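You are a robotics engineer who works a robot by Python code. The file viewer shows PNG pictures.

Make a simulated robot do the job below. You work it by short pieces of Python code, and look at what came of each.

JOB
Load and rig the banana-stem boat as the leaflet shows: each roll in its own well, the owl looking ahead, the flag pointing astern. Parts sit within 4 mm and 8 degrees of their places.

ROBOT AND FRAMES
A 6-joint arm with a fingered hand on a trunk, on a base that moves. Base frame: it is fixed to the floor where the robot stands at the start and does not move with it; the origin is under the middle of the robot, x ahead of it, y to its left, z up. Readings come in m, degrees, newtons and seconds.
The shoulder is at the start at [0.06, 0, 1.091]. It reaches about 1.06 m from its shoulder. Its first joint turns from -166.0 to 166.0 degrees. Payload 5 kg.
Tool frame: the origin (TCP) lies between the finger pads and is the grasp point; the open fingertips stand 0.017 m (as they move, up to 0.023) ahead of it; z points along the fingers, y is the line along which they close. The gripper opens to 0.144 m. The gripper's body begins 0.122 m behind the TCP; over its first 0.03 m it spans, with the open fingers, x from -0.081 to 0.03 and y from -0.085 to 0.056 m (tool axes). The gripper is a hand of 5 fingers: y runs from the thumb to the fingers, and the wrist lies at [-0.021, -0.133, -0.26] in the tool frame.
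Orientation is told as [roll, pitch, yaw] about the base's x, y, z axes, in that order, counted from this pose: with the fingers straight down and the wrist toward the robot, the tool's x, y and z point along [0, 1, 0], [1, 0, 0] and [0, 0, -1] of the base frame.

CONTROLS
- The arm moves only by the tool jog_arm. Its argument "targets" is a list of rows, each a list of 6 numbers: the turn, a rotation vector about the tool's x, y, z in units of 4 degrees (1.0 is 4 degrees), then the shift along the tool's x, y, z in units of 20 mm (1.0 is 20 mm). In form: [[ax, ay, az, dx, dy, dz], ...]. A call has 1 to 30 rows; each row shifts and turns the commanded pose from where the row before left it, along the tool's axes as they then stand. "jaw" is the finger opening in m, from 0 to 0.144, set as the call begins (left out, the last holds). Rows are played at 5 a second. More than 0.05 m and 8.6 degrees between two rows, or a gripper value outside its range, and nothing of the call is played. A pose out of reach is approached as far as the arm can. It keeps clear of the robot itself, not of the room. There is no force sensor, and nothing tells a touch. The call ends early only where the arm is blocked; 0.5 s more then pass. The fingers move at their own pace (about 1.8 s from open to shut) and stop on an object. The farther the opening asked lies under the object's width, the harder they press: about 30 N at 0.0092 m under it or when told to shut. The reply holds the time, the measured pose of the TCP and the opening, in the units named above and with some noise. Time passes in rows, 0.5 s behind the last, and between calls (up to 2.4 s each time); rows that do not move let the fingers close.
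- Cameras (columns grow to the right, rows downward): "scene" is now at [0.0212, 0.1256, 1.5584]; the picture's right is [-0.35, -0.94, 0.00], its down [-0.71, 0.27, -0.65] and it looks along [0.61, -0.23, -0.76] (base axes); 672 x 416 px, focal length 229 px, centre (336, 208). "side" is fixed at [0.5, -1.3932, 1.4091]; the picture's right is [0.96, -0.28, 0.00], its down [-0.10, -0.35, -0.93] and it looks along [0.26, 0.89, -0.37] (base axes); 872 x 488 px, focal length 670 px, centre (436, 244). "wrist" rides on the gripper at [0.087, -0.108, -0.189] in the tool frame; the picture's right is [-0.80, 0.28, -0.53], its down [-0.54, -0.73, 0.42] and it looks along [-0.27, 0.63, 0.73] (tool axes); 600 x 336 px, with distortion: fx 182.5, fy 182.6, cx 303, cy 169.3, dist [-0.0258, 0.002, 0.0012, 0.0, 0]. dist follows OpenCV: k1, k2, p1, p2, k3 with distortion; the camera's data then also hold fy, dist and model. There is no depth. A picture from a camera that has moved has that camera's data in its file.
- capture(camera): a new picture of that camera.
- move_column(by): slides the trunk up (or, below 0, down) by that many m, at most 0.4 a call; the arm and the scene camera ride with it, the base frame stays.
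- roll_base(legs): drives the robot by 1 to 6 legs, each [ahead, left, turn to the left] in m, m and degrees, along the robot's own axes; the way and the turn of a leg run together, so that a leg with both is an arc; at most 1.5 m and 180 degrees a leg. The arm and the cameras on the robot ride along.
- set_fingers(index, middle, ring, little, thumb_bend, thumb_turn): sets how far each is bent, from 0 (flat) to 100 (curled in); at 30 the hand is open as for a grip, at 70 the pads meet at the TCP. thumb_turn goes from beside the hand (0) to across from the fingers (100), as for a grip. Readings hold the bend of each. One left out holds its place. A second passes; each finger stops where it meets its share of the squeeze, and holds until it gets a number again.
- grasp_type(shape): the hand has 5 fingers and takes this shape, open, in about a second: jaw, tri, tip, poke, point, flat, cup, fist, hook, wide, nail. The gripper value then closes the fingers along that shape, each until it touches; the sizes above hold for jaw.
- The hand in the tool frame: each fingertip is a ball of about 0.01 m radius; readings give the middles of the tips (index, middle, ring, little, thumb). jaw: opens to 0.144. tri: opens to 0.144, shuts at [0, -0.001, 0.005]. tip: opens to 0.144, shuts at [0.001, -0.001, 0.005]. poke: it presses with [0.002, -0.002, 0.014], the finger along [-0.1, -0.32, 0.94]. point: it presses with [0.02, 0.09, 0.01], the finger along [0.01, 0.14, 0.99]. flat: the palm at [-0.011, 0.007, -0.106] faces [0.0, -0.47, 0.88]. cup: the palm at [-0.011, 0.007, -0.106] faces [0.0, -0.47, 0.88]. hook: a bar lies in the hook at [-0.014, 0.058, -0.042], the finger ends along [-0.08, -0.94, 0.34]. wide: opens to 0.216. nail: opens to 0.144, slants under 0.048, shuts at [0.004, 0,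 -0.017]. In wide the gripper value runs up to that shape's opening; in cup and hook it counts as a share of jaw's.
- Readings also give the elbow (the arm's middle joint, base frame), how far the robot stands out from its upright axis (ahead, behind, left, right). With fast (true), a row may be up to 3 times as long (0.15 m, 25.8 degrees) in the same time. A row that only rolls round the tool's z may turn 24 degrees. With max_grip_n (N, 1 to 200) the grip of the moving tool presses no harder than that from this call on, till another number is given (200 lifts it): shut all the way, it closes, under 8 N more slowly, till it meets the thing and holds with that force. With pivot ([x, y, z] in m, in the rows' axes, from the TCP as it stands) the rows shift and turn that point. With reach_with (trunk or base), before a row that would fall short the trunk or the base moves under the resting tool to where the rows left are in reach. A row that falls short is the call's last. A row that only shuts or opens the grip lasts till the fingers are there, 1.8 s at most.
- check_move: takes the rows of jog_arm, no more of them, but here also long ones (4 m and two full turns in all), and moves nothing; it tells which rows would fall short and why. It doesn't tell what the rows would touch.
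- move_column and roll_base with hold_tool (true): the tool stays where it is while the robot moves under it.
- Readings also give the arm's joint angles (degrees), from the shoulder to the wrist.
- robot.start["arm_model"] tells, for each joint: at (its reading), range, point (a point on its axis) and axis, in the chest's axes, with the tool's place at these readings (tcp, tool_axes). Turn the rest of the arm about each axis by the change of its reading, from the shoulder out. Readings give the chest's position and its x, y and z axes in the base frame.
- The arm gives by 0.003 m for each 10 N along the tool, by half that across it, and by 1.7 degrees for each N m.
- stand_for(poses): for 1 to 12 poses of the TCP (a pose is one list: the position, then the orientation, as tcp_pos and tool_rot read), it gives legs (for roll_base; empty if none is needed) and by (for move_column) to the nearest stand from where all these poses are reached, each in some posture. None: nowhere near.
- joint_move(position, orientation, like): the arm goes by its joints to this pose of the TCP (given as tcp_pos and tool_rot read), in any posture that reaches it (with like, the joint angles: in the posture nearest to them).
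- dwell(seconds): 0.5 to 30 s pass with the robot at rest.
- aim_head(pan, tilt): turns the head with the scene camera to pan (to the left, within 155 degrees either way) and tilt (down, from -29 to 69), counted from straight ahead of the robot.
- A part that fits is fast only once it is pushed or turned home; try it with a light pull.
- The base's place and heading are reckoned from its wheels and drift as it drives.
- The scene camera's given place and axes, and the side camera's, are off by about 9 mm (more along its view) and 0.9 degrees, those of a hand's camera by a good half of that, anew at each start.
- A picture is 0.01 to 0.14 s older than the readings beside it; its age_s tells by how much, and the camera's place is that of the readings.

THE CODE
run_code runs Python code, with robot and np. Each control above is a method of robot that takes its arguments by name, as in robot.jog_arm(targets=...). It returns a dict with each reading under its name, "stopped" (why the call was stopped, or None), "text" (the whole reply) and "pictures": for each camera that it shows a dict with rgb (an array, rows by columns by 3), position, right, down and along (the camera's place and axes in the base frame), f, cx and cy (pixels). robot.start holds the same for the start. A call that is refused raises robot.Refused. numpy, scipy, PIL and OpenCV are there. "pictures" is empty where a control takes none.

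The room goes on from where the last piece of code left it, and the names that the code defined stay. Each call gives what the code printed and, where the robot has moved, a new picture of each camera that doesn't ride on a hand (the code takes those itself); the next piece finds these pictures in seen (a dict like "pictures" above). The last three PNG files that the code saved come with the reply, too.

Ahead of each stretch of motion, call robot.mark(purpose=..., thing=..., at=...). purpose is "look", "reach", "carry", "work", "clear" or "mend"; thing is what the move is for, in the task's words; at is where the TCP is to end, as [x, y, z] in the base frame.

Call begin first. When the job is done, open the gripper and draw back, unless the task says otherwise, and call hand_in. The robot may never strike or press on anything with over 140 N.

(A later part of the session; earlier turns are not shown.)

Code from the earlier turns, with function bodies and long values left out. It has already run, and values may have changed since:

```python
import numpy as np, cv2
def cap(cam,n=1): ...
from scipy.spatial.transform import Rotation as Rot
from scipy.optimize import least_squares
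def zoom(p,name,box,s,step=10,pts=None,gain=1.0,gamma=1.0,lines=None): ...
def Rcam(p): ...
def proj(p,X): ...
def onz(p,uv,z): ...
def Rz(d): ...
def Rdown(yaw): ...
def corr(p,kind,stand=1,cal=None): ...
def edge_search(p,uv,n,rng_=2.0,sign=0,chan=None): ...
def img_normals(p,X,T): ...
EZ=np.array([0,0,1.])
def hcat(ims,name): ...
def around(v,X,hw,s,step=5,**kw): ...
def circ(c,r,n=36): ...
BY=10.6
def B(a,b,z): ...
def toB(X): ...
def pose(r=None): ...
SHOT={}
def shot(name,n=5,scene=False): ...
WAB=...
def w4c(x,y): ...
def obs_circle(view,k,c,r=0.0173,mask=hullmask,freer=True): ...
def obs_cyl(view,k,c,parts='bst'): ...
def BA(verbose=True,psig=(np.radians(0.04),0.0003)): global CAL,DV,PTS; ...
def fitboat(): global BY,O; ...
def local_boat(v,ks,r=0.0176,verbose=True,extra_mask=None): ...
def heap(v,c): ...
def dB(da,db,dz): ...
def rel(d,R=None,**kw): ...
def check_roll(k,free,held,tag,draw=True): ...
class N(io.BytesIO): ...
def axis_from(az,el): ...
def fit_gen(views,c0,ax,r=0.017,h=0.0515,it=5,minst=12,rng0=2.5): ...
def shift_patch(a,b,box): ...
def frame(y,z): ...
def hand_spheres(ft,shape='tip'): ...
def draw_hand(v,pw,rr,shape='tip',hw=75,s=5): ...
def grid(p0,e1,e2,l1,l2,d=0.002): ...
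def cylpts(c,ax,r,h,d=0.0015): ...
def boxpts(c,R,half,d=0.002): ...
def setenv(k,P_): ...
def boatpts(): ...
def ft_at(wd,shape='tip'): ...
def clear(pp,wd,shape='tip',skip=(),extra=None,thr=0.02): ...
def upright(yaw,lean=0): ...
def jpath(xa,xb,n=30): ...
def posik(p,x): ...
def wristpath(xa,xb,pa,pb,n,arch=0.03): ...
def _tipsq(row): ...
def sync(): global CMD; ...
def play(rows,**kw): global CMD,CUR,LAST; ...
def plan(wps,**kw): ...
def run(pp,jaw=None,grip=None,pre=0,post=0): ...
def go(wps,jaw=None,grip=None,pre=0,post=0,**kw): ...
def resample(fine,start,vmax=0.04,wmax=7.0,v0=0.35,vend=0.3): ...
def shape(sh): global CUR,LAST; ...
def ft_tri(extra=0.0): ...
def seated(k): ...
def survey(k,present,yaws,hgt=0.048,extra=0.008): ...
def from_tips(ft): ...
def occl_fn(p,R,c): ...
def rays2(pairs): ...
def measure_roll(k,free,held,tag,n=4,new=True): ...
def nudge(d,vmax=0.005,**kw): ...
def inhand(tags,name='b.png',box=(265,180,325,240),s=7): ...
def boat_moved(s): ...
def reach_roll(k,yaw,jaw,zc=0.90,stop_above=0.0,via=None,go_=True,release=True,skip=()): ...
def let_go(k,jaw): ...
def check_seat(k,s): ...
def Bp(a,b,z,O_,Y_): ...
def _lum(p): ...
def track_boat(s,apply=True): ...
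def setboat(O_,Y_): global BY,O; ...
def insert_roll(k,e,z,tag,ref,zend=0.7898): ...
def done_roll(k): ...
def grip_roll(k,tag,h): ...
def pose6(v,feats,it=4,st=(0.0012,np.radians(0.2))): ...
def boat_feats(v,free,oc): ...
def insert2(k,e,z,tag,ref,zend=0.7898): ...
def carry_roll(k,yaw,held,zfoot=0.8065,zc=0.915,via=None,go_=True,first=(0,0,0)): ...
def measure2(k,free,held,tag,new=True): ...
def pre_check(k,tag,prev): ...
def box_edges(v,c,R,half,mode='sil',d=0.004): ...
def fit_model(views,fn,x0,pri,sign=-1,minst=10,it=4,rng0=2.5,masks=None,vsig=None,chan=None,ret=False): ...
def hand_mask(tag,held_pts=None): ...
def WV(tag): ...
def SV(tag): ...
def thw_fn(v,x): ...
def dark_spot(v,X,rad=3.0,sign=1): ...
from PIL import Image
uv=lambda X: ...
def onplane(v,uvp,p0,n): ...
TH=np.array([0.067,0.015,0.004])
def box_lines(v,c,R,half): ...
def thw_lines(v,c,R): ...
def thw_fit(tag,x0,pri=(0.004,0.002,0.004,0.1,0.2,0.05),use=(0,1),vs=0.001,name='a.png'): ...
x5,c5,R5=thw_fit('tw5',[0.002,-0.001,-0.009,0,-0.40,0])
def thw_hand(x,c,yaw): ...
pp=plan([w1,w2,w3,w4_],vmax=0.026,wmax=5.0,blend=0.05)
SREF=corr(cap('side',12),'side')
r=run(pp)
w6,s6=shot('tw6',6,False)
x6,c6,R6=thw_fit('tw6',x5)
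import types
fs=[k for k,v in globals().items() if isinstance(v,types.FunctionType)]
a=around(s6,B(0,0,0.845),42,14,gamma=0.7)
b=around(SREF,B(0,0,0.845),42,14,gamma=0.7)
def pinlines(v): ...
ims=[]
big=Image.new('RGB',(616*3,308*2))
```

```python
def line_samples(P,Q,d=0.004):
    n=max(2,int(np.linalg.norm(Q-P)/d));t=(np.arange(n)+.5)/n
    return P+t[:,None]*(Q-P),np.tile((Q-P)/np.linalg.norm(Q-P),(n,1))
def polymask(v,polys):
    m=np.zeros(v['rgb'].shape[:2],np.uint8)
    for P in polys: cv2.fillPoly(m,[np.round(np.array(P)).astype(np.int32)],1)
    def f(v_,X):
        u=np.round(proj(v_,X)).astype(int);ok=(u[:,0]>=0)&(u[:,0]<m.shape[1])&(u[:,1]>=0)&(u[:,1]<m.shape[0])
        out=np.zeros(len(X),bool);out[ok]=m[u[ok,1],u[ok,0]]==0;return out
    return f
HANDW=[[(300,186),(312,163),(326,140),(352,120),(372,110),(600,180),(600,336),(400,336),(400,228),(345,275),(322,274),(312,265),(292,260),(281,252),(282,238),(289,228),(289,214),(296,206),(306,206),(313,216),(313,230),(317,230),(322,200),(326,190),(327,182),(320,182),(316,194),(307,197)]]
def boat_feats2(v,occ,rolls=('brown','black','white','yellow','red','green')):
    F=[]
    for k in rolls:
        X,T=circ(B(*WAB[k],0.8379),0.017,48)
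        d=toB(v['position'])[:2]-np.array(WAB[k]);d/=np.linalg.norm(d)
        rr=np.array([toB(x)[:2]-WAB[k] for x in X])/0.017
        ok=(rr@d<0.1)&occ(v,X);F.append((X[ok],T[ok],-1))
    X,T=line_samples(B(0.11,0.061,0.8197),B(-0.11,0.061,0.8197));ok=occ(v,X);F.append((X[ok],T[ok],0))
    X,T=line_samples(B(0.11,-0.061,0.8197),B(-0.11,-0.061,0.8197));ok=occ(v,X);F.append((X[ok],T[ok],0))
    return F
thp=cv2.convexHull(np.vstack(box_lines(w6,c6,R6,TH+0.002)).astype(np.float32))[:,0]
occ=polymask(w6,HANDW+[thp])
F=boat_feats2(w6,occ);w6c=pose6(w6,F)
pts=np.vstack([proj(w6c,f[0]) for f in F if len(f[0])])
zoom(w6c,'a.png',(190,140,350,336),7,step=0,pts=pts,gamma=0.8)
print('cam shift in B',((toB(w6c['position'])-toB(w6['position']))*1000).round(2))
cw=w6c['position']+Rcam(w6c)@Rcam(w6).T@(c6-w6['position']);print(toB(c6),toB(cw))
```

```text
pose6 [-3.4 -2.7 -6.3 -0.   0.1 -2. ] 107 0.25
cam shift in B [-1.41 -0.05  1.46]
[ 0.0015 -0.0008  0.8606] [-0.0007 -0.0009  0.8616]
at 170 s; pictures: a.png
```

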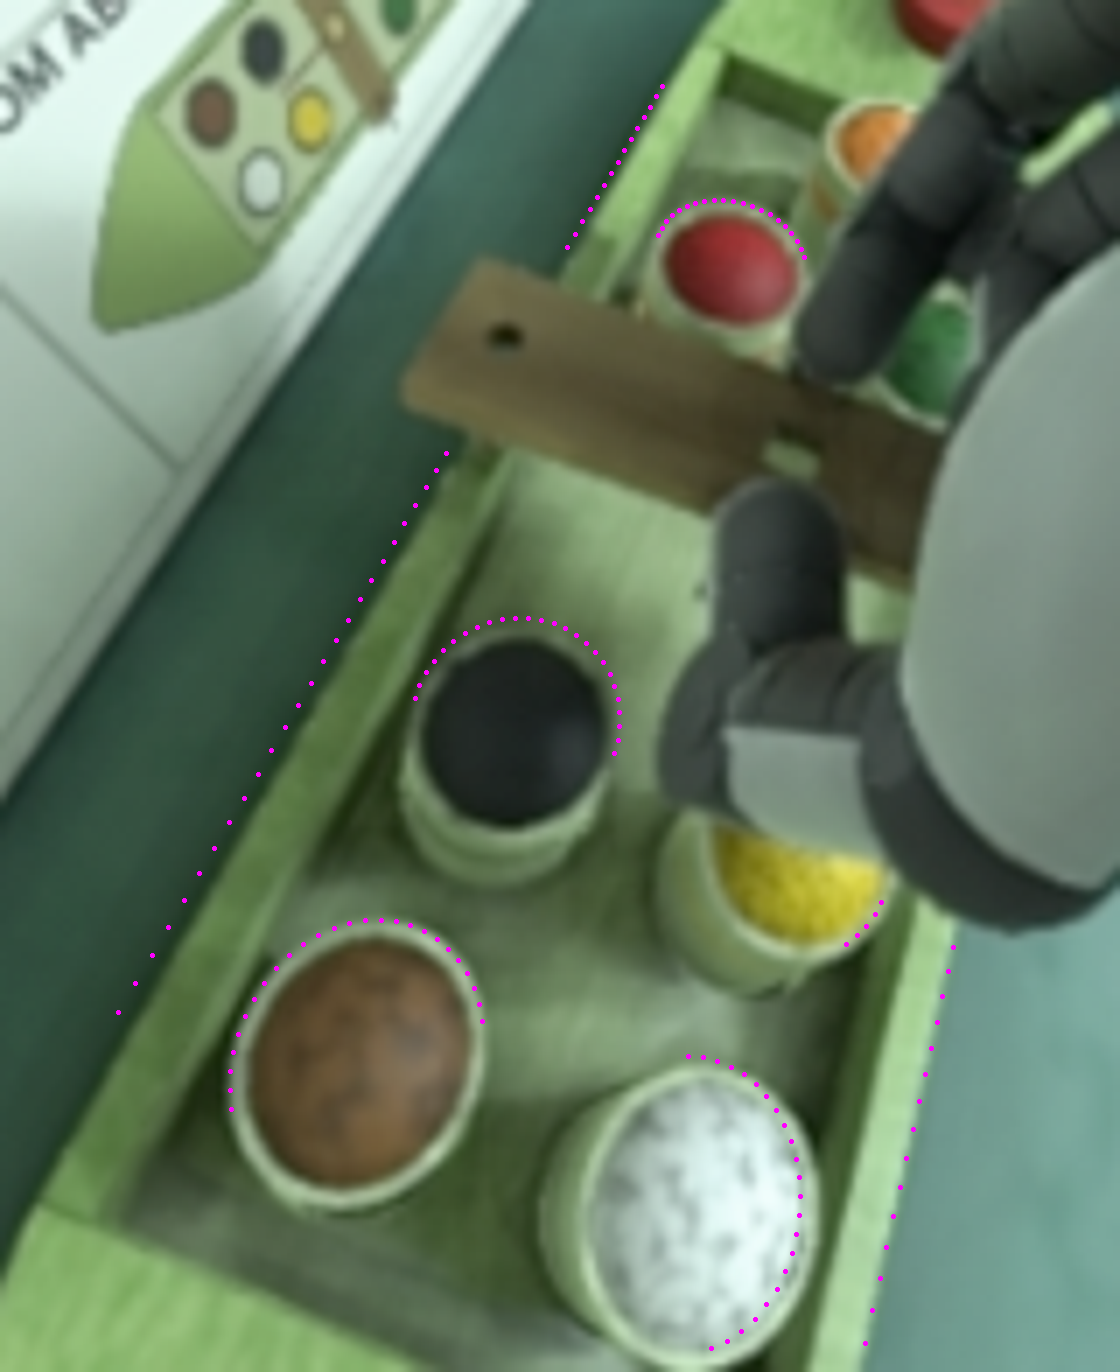

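```python
def fitc(v,c,r,sign,mask=None,chan=None,rng=3.0,free=(0,1,3),n=60,minst=10):
    x=np.r_[c,r];free=list(free)
    for k in range(5):
        X,T=circ(x[:3],x[3],n);uv_,nn=img_normals(v,X,T);off,st=edge_search(v,uv_,nn,rng_=rng if k<2 else 1.25,sign=sign,chan=chan);ok=st>minst
        if mask is not None: ok&=mask(v,X)
        m=uv_+off[:,None]*nn
        def f(y):
            xx=x.copy();xx[free]=y
            return np.r_[((proj(v,circ(xx[:3],xx[3],n)[0])-m)*nn).sum(1)[ok]/0.25,(xx[3]-r)/0.0005]
        s_=least_squares(f,x[free],loss='cauchy',x_scale=0.001);x[free]=s_.x
    return x,ok.sum(),np.median(np.abs(s_.fun))*.25
pts=[]
for k in ('brown','black','white','yellow','red','green'):
    x,n_,e=fitc(w6,B(*WAB[k],0.8379),0.0145 if k!='white' else 0.017,1 if k not in('white','yellow') else (-1 if k=='white' else 0),mask=occ,chan=(0,0,1) if k=='yellow' else None)
    print(k,((toB(x[:3])[:2]-WAB[k])*1000).round(2),round(x[3]*1000,2),n_,round(e,2));pts+=list(proj(w6,circ(x[:3],x[3],30)[0]))
def fitline(v,a0,a1,b,z,occ,sign=0):
    X,T=line_samples(B(a0,b,z),B(a1,b,z));ok=occ(v,X);X=X[ok];T=T[ok]
    uv_,nn=img_normals(v,X,T);off,st=edge_search(v,uv_,nn,rng_=3,sign=sign);ok=st>8
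    P=np.array([toB(onz(v,q,z)) for q in (uv_+off[:,None]*nn)[ok]])
    return P
for b in (0.059,-0.059):
    P=fitline(w6,0.11,-0.11,b,0.8197,occ);print(b,(P[:,:2]*1000).round(1).tolist());pts+=list(proj(w6,np.array([B(*p_) for p_ in P])))
zoom(w6,'a.png',(190,140,350,336),7,step=0,pts=pts,gamma=0.8)
```

```text
brown [2.14 0.28] 15.08 60 0.05
black [ 0.4  -0.32] 15.04 60 0.13
white [ 1.46 -1.72] 17.18 51 0.09
yellow [ 1.87 -0.34] 14.67 25 0.05
red [ 0.53 -0.48] 14.67 52 0.12
green [1.13 0.9 ] 14.78 6 0.02
0.059 [[108.0, 59.1], [104.0, 58.9], [100.0, 58.9], [96.0, 58.8], [92.0, 58.9], [88.0, 58.8], [84.0, 58.8], [80.0, 58.7], [76.0, 58.7], [72.0, 58.8], [68.0, 58.8], [64.0, 58.8], [60.0, 58.7], [55.9, 58.6], [52.0, 58.9], [-4.1, 58.1], [-8.0, 59.4], [-12.0, 58.7], [-16.1, 58.5], [-20.1, 58.4], [-24.1, 58.4], [-28.0, 58.7], [-32.1, 58.4], [-36.1, 58.5], [-40.1, 58.5], [-44.0, 58.9], [-48.1, 58.4], [-52.0, 58.6], [-56.0, 58.5], [-60.0, 58.7], [-64.1, 58.3], [-68.0, 58.5], [-72.0, 58.6], [-76.0, 58.5], [-80.1, 58.4], [-84.1, 58.3], [-88.1, 58.2], [-92.1, 58.2], [-96.0, 58.5], [-100.1, 58.3], [-104.1, 58.3], [-108.0, 58.4]]
-0.059 [[-51.9, -59.7], [-55.9, -59.5], [-59.9, -59.6], [-63.9, -59.6], [-67.9, -59.8], [-71.9, -59.7], [-75.9, -59.8], [-79.9, -59.7], [-83.9, -59.7], [-87.9, -59.6], [-91.9, -59.6], [-95.9, -59.4], [-99.9, -59.5], [-103.9, -59.5]]
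at 170 s; pictures: a.png
```

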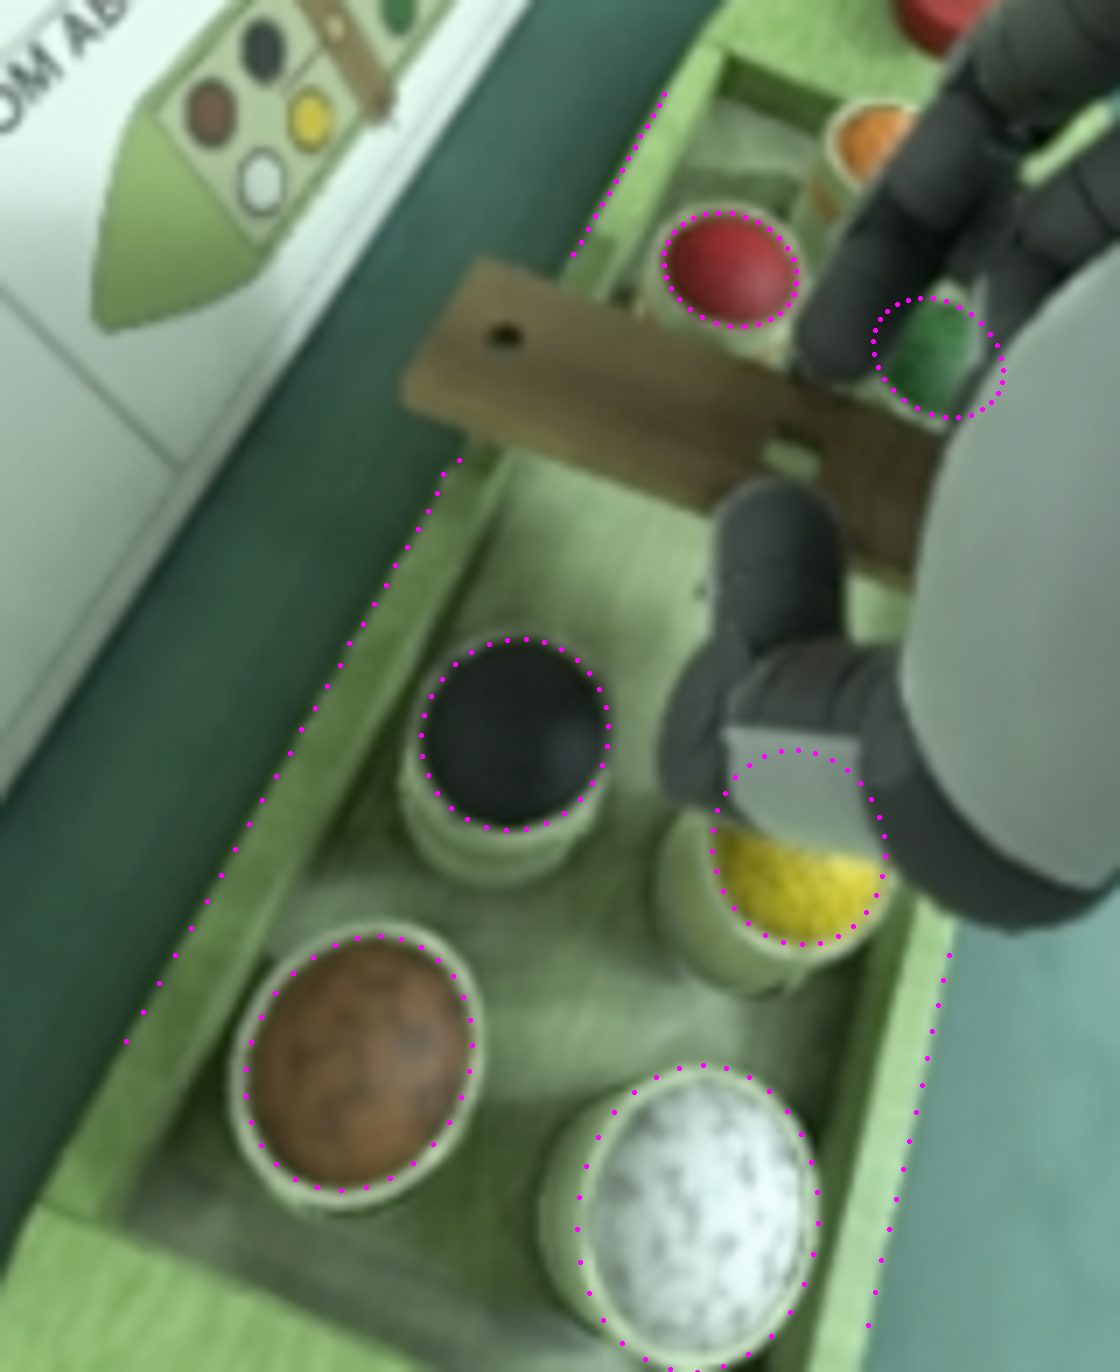

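```python
def moved(v,d,yaw=0,about=None):
    q=dict(v);Q=Rz(yaw);o=B(0,0,0.83) if about is None else about
    q['position']=Q@(v['position']-o)+o+d
    for k in('right','down','along'):q[k]=Q@np.array(v[k])
    return q
def shifted(v,du,dv):
    q=dict(v);q['cx']=v['cx']+du;q['cy']=v['cy']+dv;return q
def boat_in_wrist(w,occ,show=False):
    A=[];y=[]
    for k in ('brown','black','white','yellow','red','green','orange'):
        try: x,n_,e=fitc(w,B(*WAB[k],0.8379),0.0149 if k!='white' else 0.017,1 if k not in('white','yellow','orange') else (-1 if k=='white' else 0),mask=occ,chan=(0,0,1) if k in('yellow','orange') else None)
        except Exception: continue
        d=(toB(x[:3])[:2]-WAB[k])*1000
        if n_>20:
            a,b=WAB[k];wt=1/0.5
            A+=[np.array([1,0,-b*17.45,(a+0.1)*4])*wt,np.array([0,1,a*17.45,(b-0.02)*4])*wt];y+=[d[0]*wt,d[1]*wt]
            if show:print(k,d.round(2),n_)
    for b in (0.059,-0.059):
        P=fitline(w,0.11,-0.11,b,0.8197,occ)
        for p_ in P:
            if abs(p_[1]-b)<0.002:wt=1/0.9;A.append(np.array([0,1,p_[0]*17.45,(b-0.02)*4])*wt);y.append((p_[1]-b)*1000*wt)
    A.append(np.array([0,0,0,1/1.0]));y.append(0)
    s_=np.linalg.lstsq(np.array(A),np.array(y),rcond=None)[0]
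    print('  boat seen off by da,db (mm), yaw (deg), dz',s_.round(2))
    return moved(w,-dB(s_[0]/1000,s_[1]/1000,0)-EZ*s_[3]/1000,-s_[2])
def thw_fit2(w,s,c0,R0,occw,occs,name='a.png',pri=(0.003,0.003,0.003,0.05,0.1,0.05)):
    P=lambda x:(c0+x[:3],R0@Rot.from_rotvec(x[3:]).as_matrix())
    fn=lambda v,x:box_edges(v,*P(x),TH,'sil',0.002)
    x,sh=fit_model([w,s],fn,np.zeros(6),pri,sign=0,minst=9,masks=[occw,occs],vsig=[0.0002,0.0003],it=6,rng0=2.0)
    c,R=P(x)
    print('  centre',(toB(c)*1000).round(2),'near hole',(toB(c-R[:,0]*0.055+R[:,2]*0.004)*1000).round(2),'far hole',(toB(c+R[:,0]*0.055+R[:,2]*0.004)*1000).round(2),'rot',np.degrees(Rot.from_matrix(Rdown(BY-90).T@R).as_rotvec()).round(2))
    for v,sx,nm in((w,1,'wrist far'),(s,-1,'side near')):
        X=c+R[:,0]*0.055*sx-R[:,2]*0.004;print('  ',nm,'hole spot - model',(dark_spot(v,X,2.5)[0]-proj(v,X)[0]).round(2))
    hcat([around(w,c+R[:,0]*0.02,50,9,gamma=0.7,step=10,lines=thw_lines(w,c,R)),around(s,c,40,12,gamma=0.7,lines=thw_lines(s,c,R)+pinlines(s))],name)
    return c,R
wb=boat_in_wrist(w6,occ,True);sb6=shifted(s6,-0.25,0)
occw=polymask(w6,HANDW)
occs=polymask(s6,[[(480,260),(558,260),(556,293),(552,296),(550,303),(532,308),(531,302),(512,304),(505,303),(503,299),(493,301),(480,301)]])
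c6,R6=thw_fit2(wb,sb6,c6,R6,occw,occs)
```

```text
brown [2.14 0.28] 60
black [ 0.4  -0.32] 60
white [ 1.46 -1.72] 51
yellow [ 1.96 -0.34] 25
red [ 0.53 -0.48] 52
  boat seen off by da,db (mm), yaw (deg), dz [ 1.36 -0.37  0.17 -0.23]
  fit [ 0.0011 -0.0001 -0.0001  0.0234 -0.0348 -0.0036] sd [0.0002 0.0003 0.0004 0.0174 0.0028 0.0039] n [75, 61] res 0.12 view shifts [[0.0, -0.0, -0.0], [0.0, 0.0, 0.0]]
  centre [  1.8    0.23 860.45] near hole [  2.5  -54.91 861.09] far hole [  0.79  54.69 851.84] rot [ 2.2  -4.84 -0.8 ]
   wrist far hole spot - model [ 0.23 -0.35]
   side near hole spot - model [-0.25  0.67]
at 170 s; pictures: a.png
```

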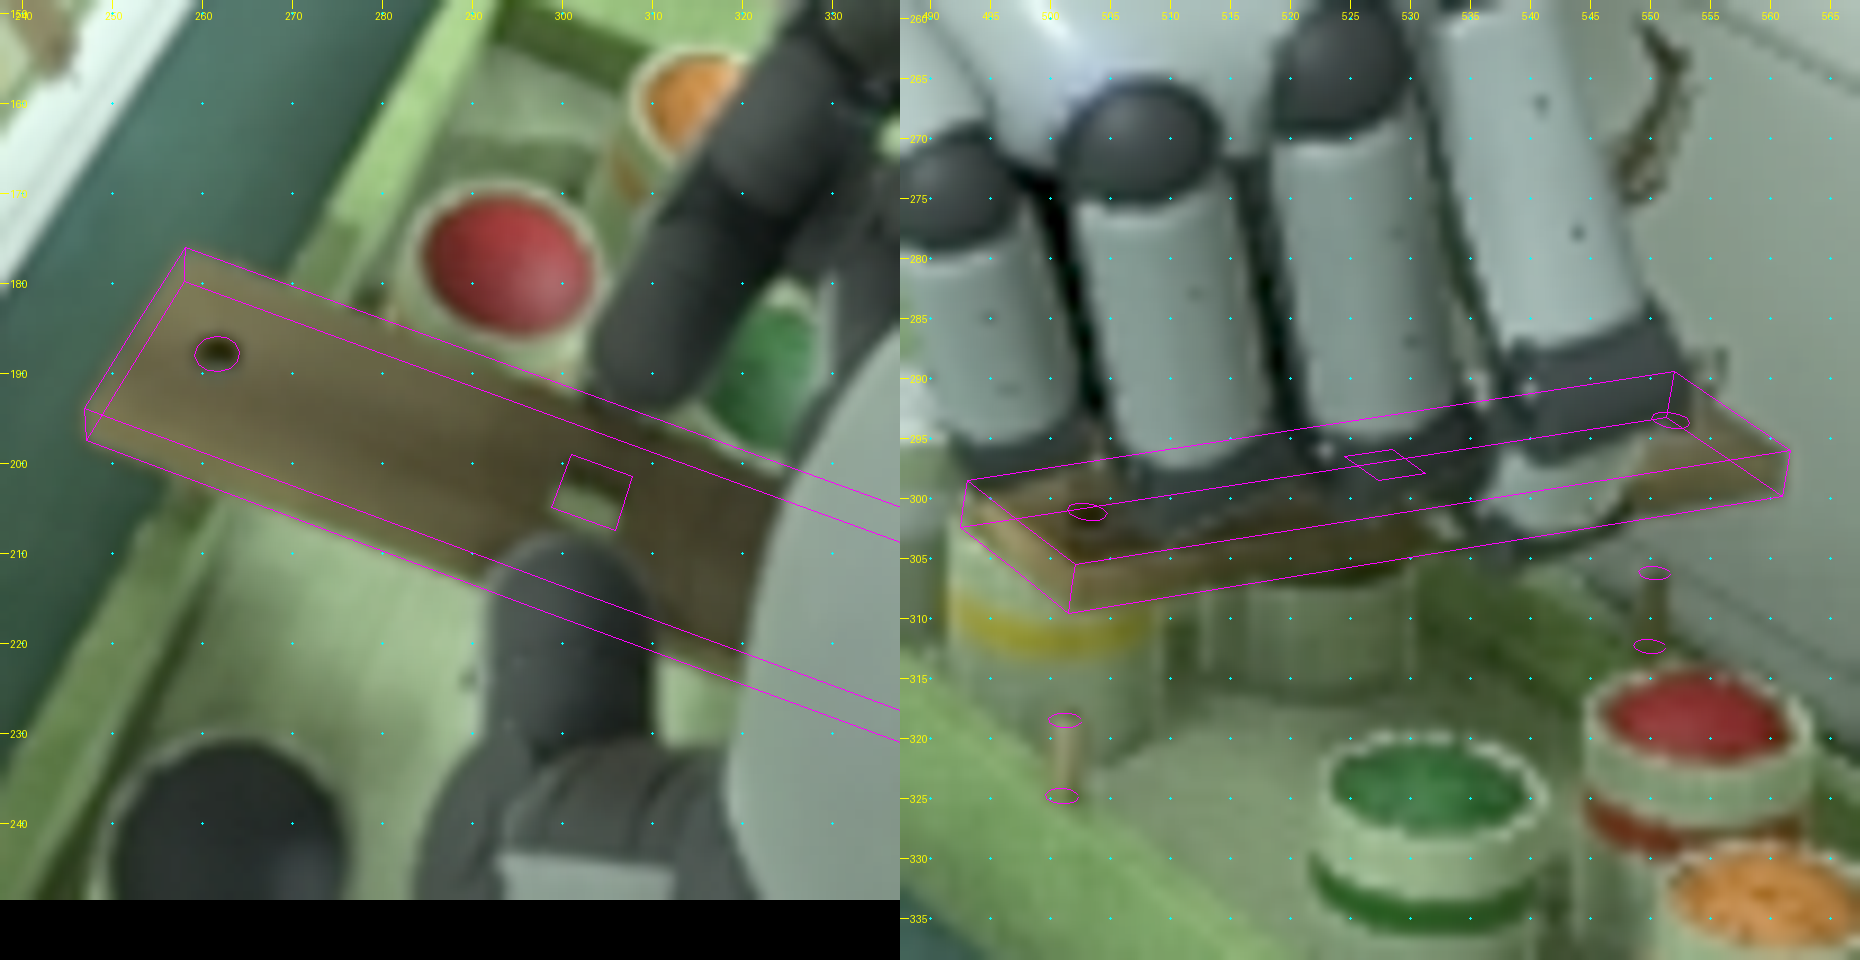

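```python
def retarget(c,R,c_des,R_des):
    """move the hand so that the held thing goes from (c,R) to (c_des,R_des)"""
    Q=R_des@R.T;p,Rh=CMD
    return c_des+Q@(p-c),Q@Rh
Rd=Rdown(BY-90)@Rot.from_rotvec(np.radians([0.8,0,0])).as_matrix()
cd=B(0,0,0.8407)
tg=retarget(c6,R6,cd,Rd);print(tg[0]-CMD[0])
r=go([tg],vmax=0.006,wmax=1.5)
w7,s7=shot('tw7',6,False)
thp=cv2.convexHull(np.vstack(box_lines(w7,cd,Rd,TH+0.003)).astype(np.float32))[:,0]
occ=polymask(w7,HANDW+[thp])
wb=boat_in_wrist(w7,occ,True);sb7=shifted(s7,-0.25,0)
d=proj(s7,cd)[0]-proj(s6,c6)[0]
FP=np.array([(480,260),(558,260),(556,293),(552,296),(550,303),(532,308),(531,302),(512,305),(505,305),(503,301),(493,303),(480,303)])
occs=polymask(s7,[FP+d])
c7,R7=thw_fit2(wb,sb7,cd,Rd,occw,occs)
```

```text
[-0.0002  0.0017 -0.0197]
t 171.1 cmd [ 0.9838 -0.3666  0.8373] pic-cmd [-0.2 -1.5 -1.9] read-cmd [ 0.8 -0.8 -2.1] drot [0.07 0.   0.23] w 0.0227 stopped None q [  7.2  28.8 118.4 -96.6  42.3 154.1] chest z 1.0895
brown [ 2.82 -0.08] 60
black [ 0.87 -0.72] 60
white [ 2.02 -1.82] 51
red [ 1.11 -1.01] 55
orange [ 2.82 -0.53] 24
  boat seen off by da,db (mm), yaw (deg), dz [ 1.97 -0.79  0.12 -0.07]
  fit [-0.0008  0.0023 -0.0006  0.0153  0.003   0.0023] sd [0.0003 0.0003 0.0004 0.0206 0.0032 0.0037] n [58, 56] res 0.11 view shifts [[0.0, -0.0, 0.0], [-0.1, 0.0, -0.1]]
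  centre [ -2.36  -0.37 840.11] near hole [ -2.6  -55.36 835.95] far hole [ -2.35  54.64 836.27] rot [1.68 0.17 0.13]
   wrist far hole spot - model [ 0.22 -0.31]
   side near hole spot - model [-0.09  0.55]
at 171 s; pictures: scene, side, a.png
```

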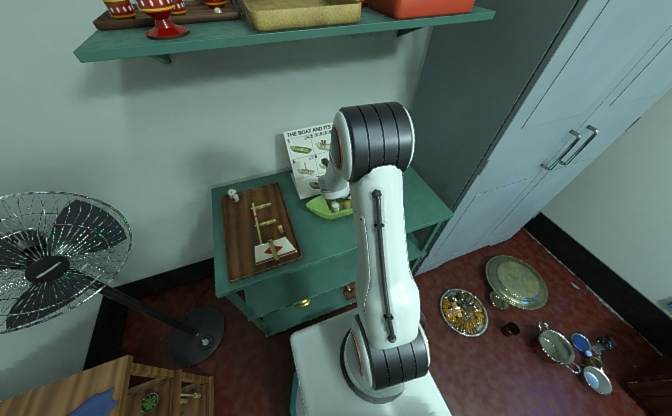

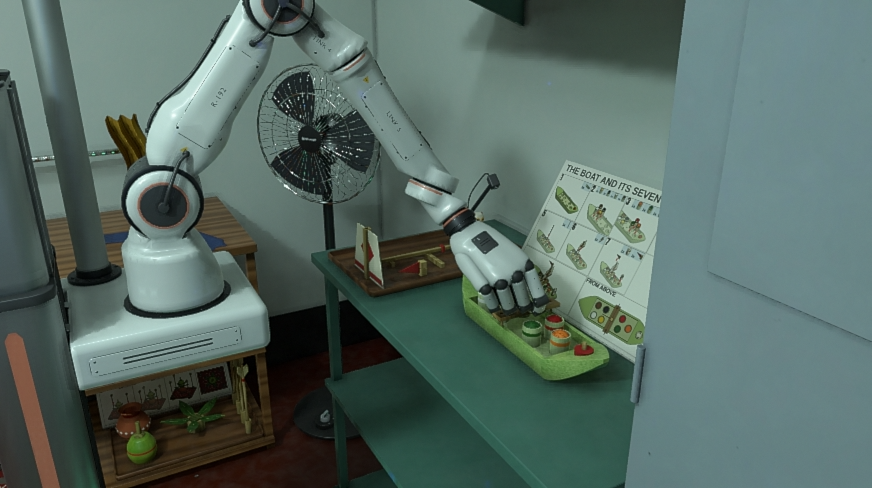

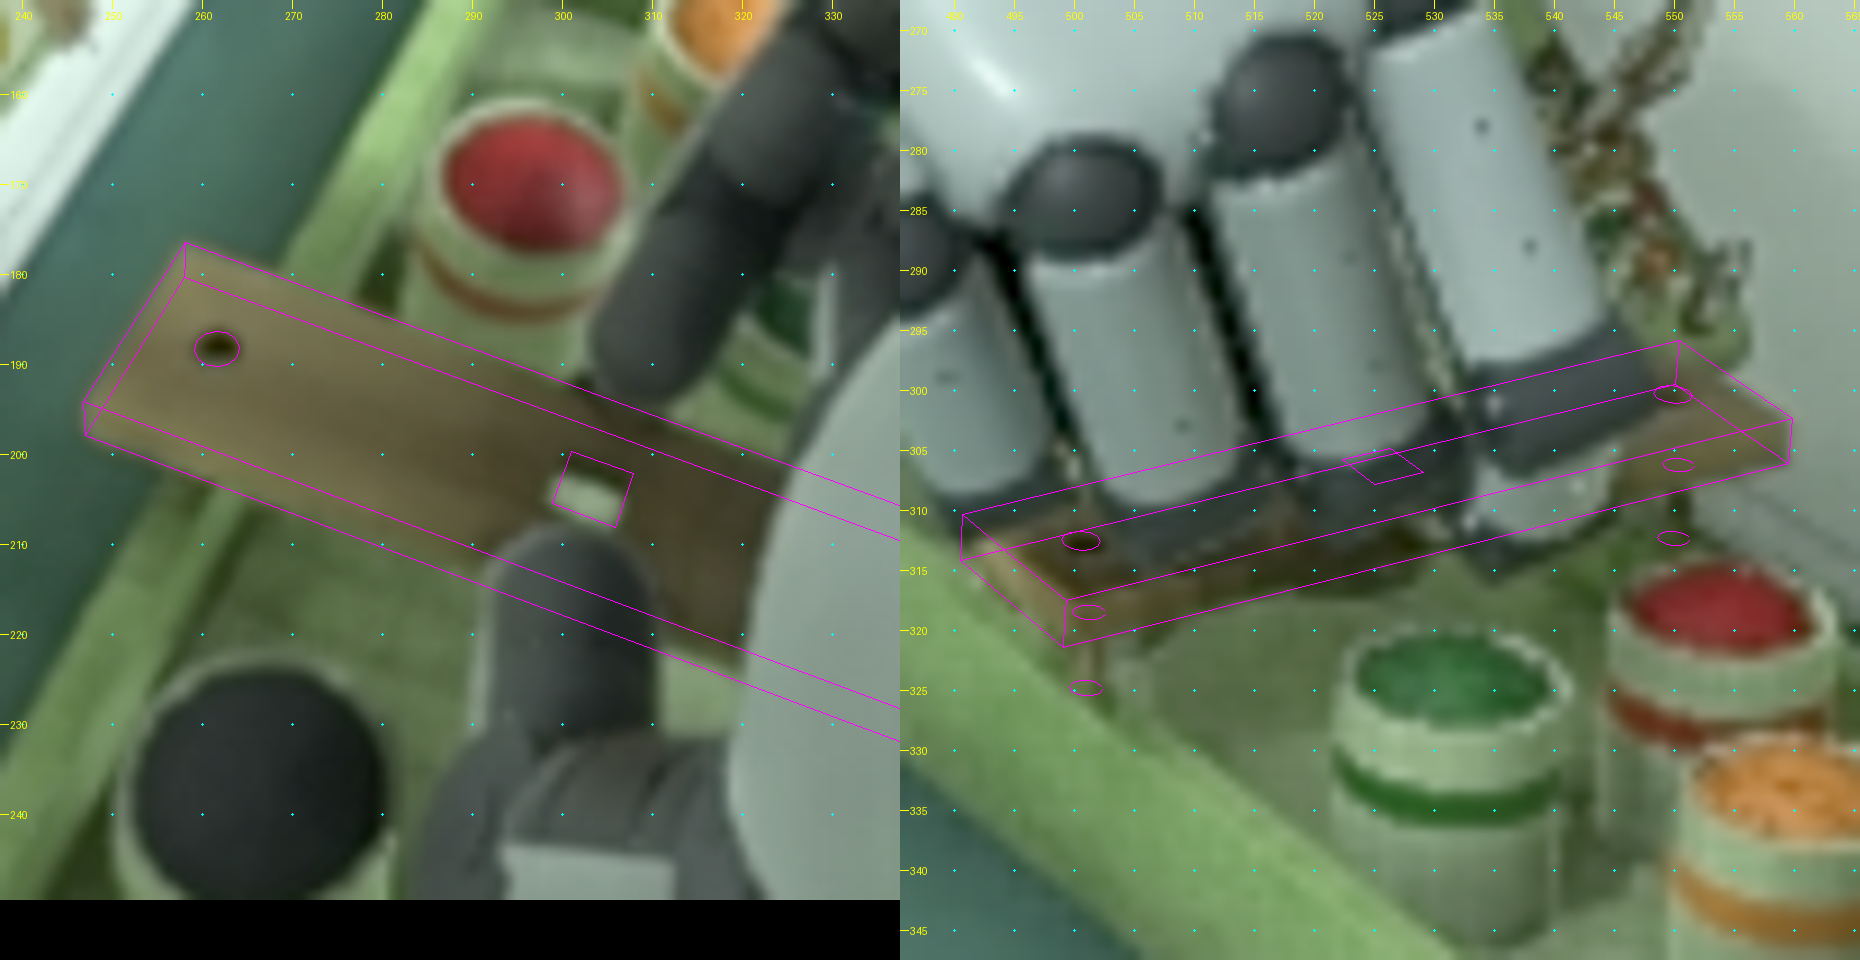

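```python
def thw_meas(tag,cd,Rd,new=True):
    if new: w,s=shot(tag,6,False)
    else: w,s=WV(tag),SV(tag)
    thp=cv2.convexHull(np.vstack(box_lines(w,cd,Rd,TH+0.003)).astype(np.float32))[:,0]
    wb=boat_in_wrist(w,polymask(w,HANDW+[thp]),False);sb_=shifted(s,-0.25,0)
    d=proj(s,CMD[0])[0]-proj(s6,np.array([0.984,-0.3683,0.857]))[0]
    track_boat(s,apply=False)
    return thw_fit2(wb,sb_,cd,Rd,occw,polymask(s,[FP+d]))
p,R=CMD
d1=dB(0.0022,0.00035,0)
r=go([(p+d1-EZ*0.001,R),(p+d1-EZ*0.0049,R)],vmax=0.0018,blend=0.0005)
cd=c7+d1-EZ*0.0049
c8,R8=thw_meas('tw8',cd,R7)
print(r['fingertips'][0],r['fingertips'][4])
```

```text
t 172.2 cmd [ 0.9845 -0.3687  0.8324] pic-cmd [ 1.3 -1.6  2.1] read-cmd [1.  0.2 2.2] drot [ 0.07 -0.17  0.3 ] w 0.0216 stopped None q [  7.5  29.1 118.2 -97.1  42.1 154.6] chest z 1.0896
  boat seen off by da,db (mm), yaw (deg), dz [2.23 0.46 0.15 0.84]
boat moved (mm, mm, deg) [ 0.6   2.27 -0.25] res 0.76
  fit [-0.0001  0.      0.0029 -0.0088 -0.0049 -0.0483] sd [0.0003 0.0003 0.0004 0.0186 0.0028 0.0032] n [67, 62] res 0.09 view shifts [[0.0, -0.0, 0.0], [-0.0, 0.0, -0.0]]
  centre [ -0.18  -0.08 838.08] near hole [  2.27 -55.03 834.12] far hole [ -2.8   54.85 834.04] rot [ 1.17 -0.07 -2.64]
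   wrist far hole spot - model [ 0.12 -0.06]
   side near hole spot - model [-0.18  0.78]
[0.0035, 0.0213, -0.015] [0.002, -0.0231, -0.0177]
at 172 s; pictures: scene, side, a.png
```

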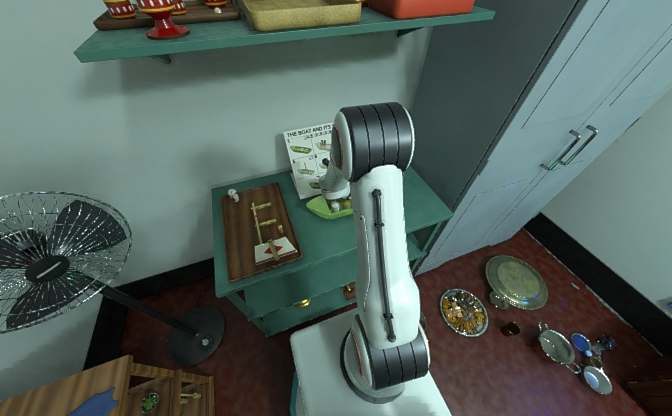

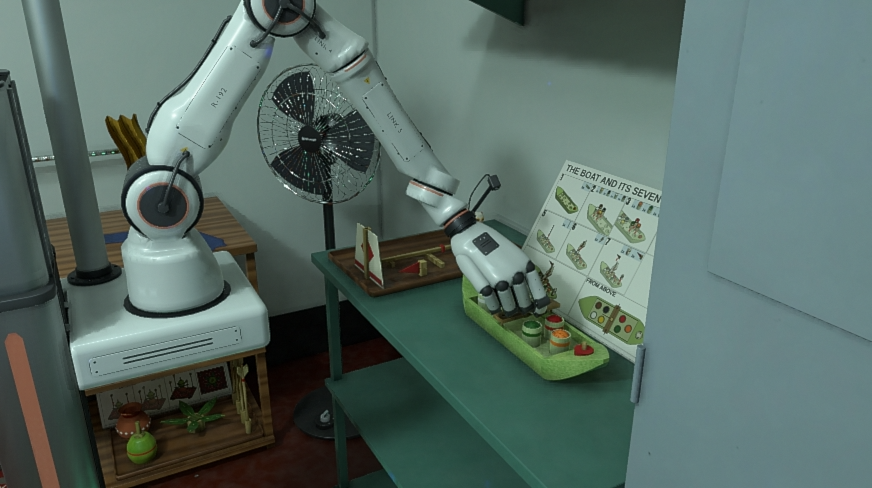

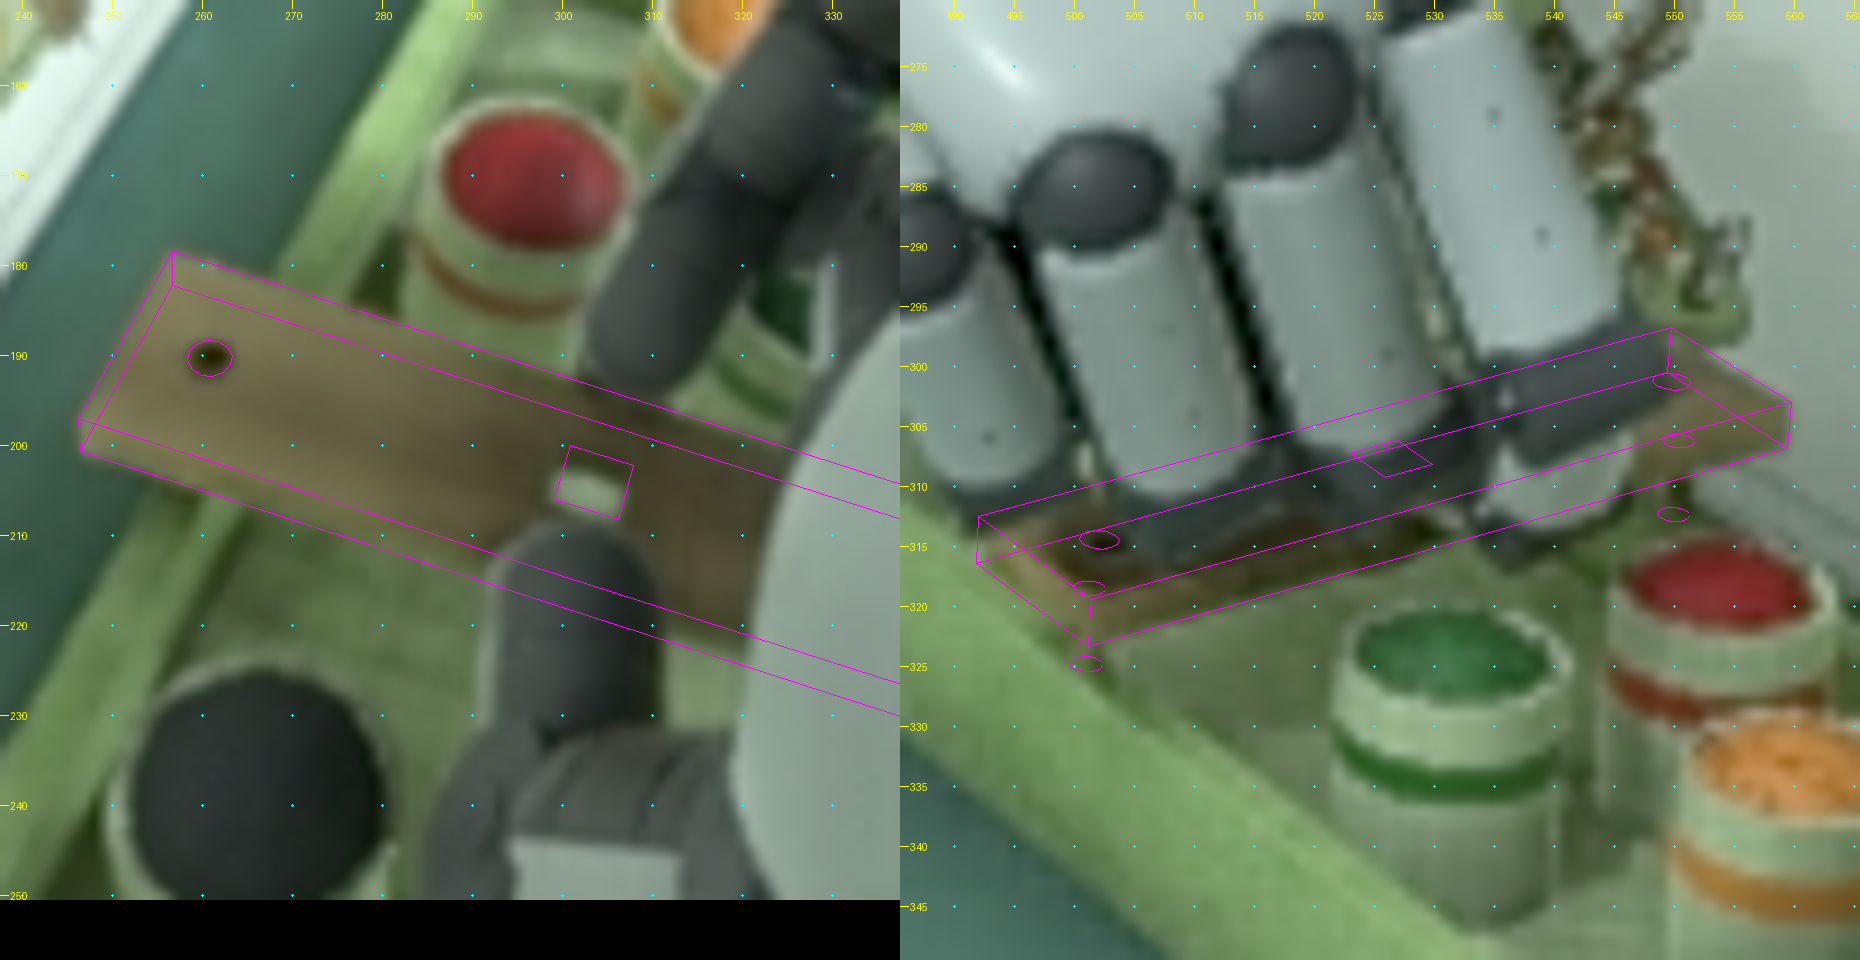

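```python
r=nudge([0,0,0.0042],vmax=0.003)
c9,R9=thw_meas('tw9',c8+EZ*0.0014,R8)
print(r['fingertips'][0],r['fingertips'][4])
bx=(480,225,530,275)
for a_,b_ in(('tw7','tw8'),('tw8','tw9'),('tw7','tw9')): print(a_,b_,shift_patch(SHOT[a_]['s']['rgb'],SHOT[b_]['s']['rgb'],(455,235,505,275)))
X=CMD[0]+CMD[1]@np.array([-0.02,0.03,-0.13]);s=SV('tw9')
for d in(dB(.001,0,0),dB(0,.001,0),EZ*.001):print((proj(s,X+d)-proj(s,X)).round(3))
```

```text
t 173.3 cmd [ 0.9845 -0.3687  0.8366] pic-cmd [ 0.9 -1.7 -0.3] read-cmd [ 0.9 -0.4 -1.9] drot [ 0.06 -0.04  0.24] w 0.0217 stopped None q [  7.5  28.7 118.4 -96.7  42.1 154.1] chest z 1.0895
  boat seen off by da,db (mm), yaw (deg), dz [2.18 0.7  0.14 0.38]
boat moved (mm, mm, deg) [ 0.58  2.26 -0.24] res 0.75
  fit [-0.0006 -0.0003  0.0001 -0.0191 -0.0074  0.0012] sd [0.0003 0.0003 0.0004 0.0197 0.0031 0.0035] n [66, 60] res 0.1 view shifts [[0.1, -0.0, 0.0], [-0.1, 0.0, -0.1]]
  centre [  0.05  -0.72 839.55] near hole [  2.51 -55.69 836.  ] far hole [ -2.43  54.19 835.1 ] rot [ 0.07 -0.47 -2.58]
   wrist far hole spot - model [ 0.09 -0.16]
   side near hole spot - model [0.   0.23]
[0.0035, 0.0213, -0.015] [0.002, -0.0231, -0.0177]
tw7 tw8 (array([0.83, 1.29], dtype=float32), 0.981)
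tw8 tw9 (array([-0.08, -0.96], dtype=float32), 0.998)
tw7 tw9 (array([0.74, 0.34], dtype=float32), 0.979)
[[0.313 0.201]]
[[ 0.49  -0.104]]
[[ 0.02  -0.533]]
at 173 s; pictures: scene, side, a.png
```

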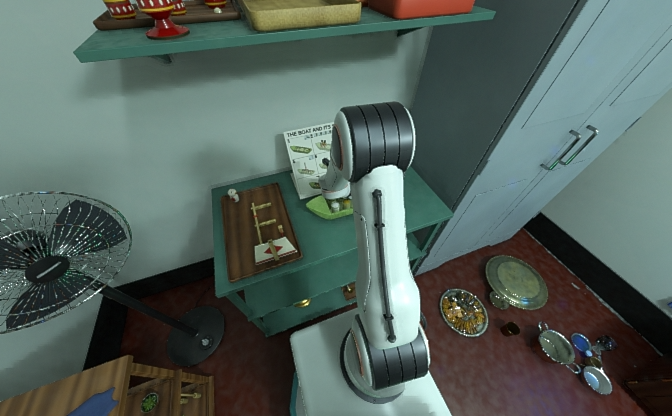

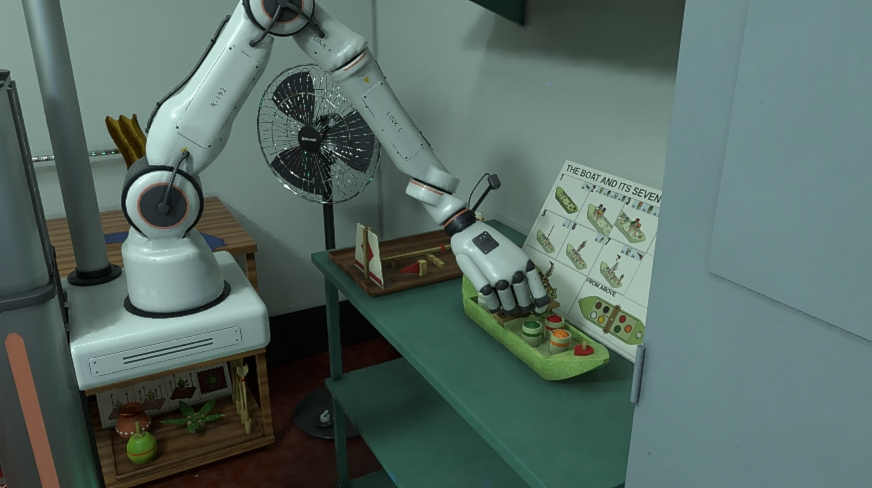

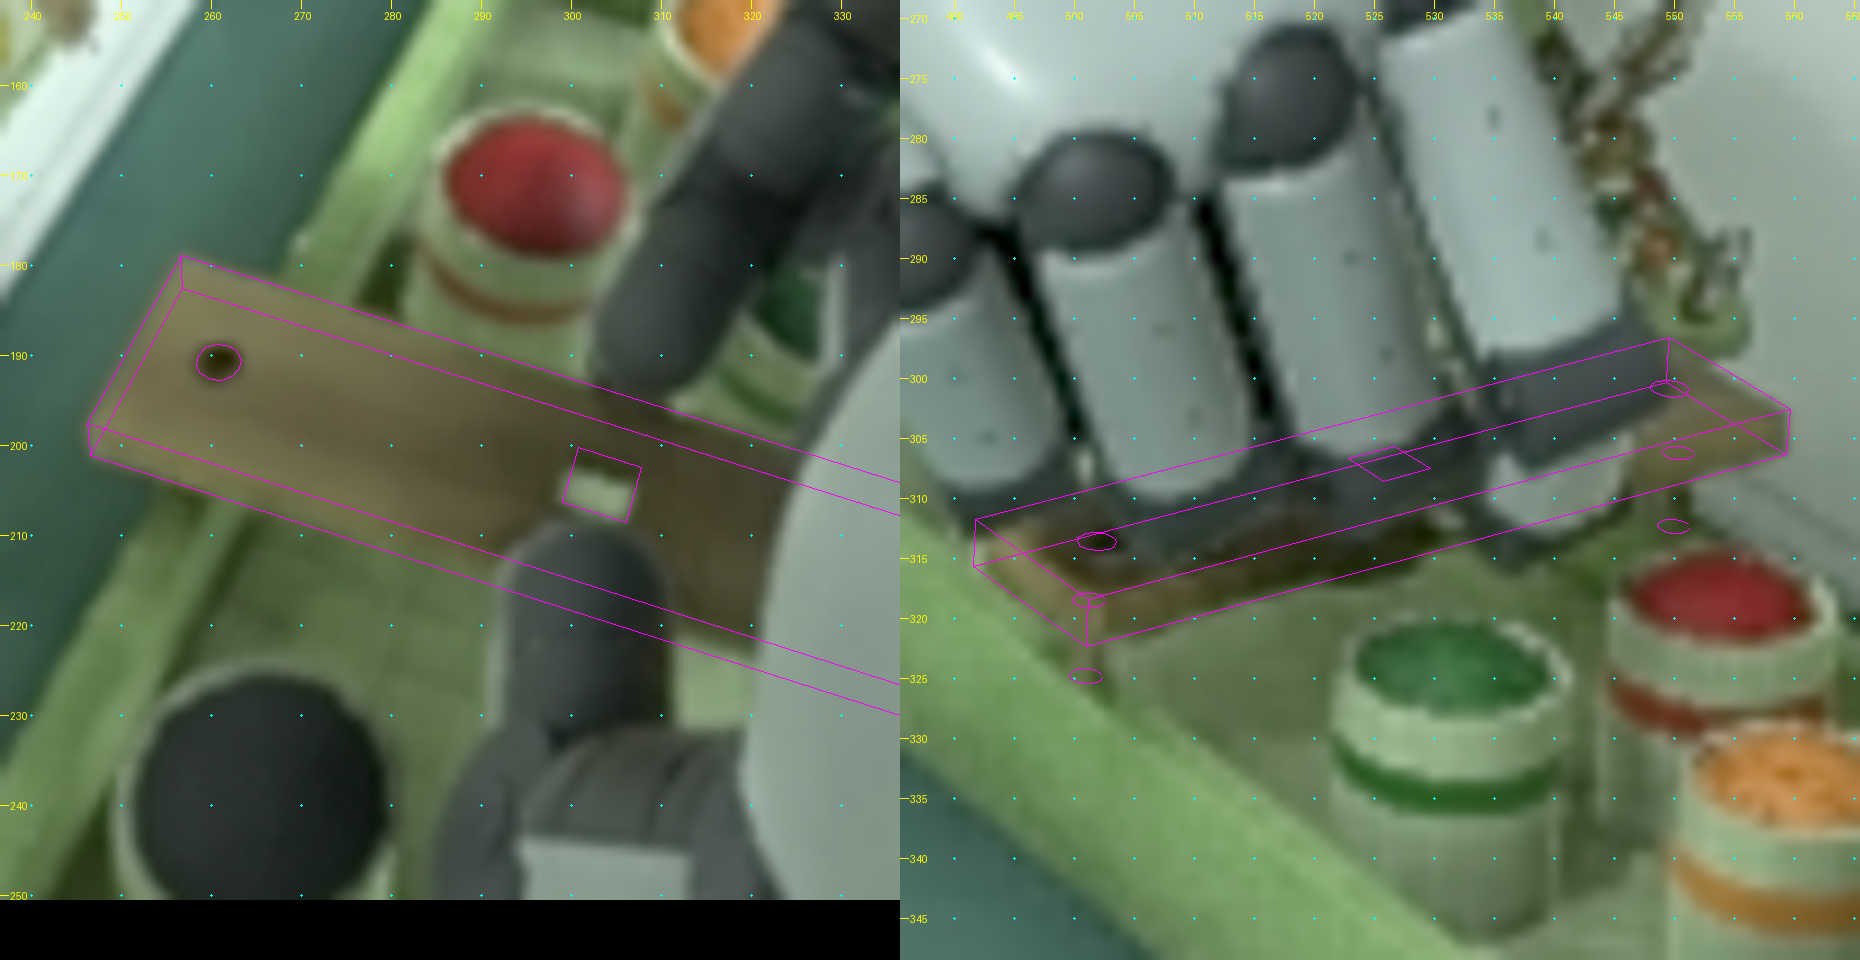

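```python
tags=['wh_in','rd_hov','rd_in','or_hov','or_in','gr_hov','gr_in','tw9']
big=Image.new('RGB',(1800,1344))
for i,t in enumerate(tags):
    v=WV(t)
    L=[proj(v,np.array([B(a0+(a1-a0)*k/10,b0+(b1-b0)*k/10,0.8197) for k in range(11)])) for a0,b0,a1,b1 in[(-0.127,-0.051,-0.127,0.051),(0.127,-0.051,0.127,0.051)]]
    im=zoom(v,N(),(0,0,600,336),1,step=0,lines=L+pinlines(v))
    big.paste(im,((i%3)*600,(i//3)*336))
big.crop((0,0,1800,1008)).save('a.png')
w=WV('tw9')
L=[proj(w,np.array([B(a0+(a1-a0)*k/10,b0+(b1-b0)*k/10,0.8197) for k in range(11)])) for a0,b0,a1,b1 in[(-0.127,-0.051,-0.127,0.051),(0.127,-0.051,0.127,0.051)]]
zoom(w,'b.png',(170,120,370,336),6,step=0,lines=L,gamma=0.8)
```

```text
at 173 s; pictures: a.png, b.png
```

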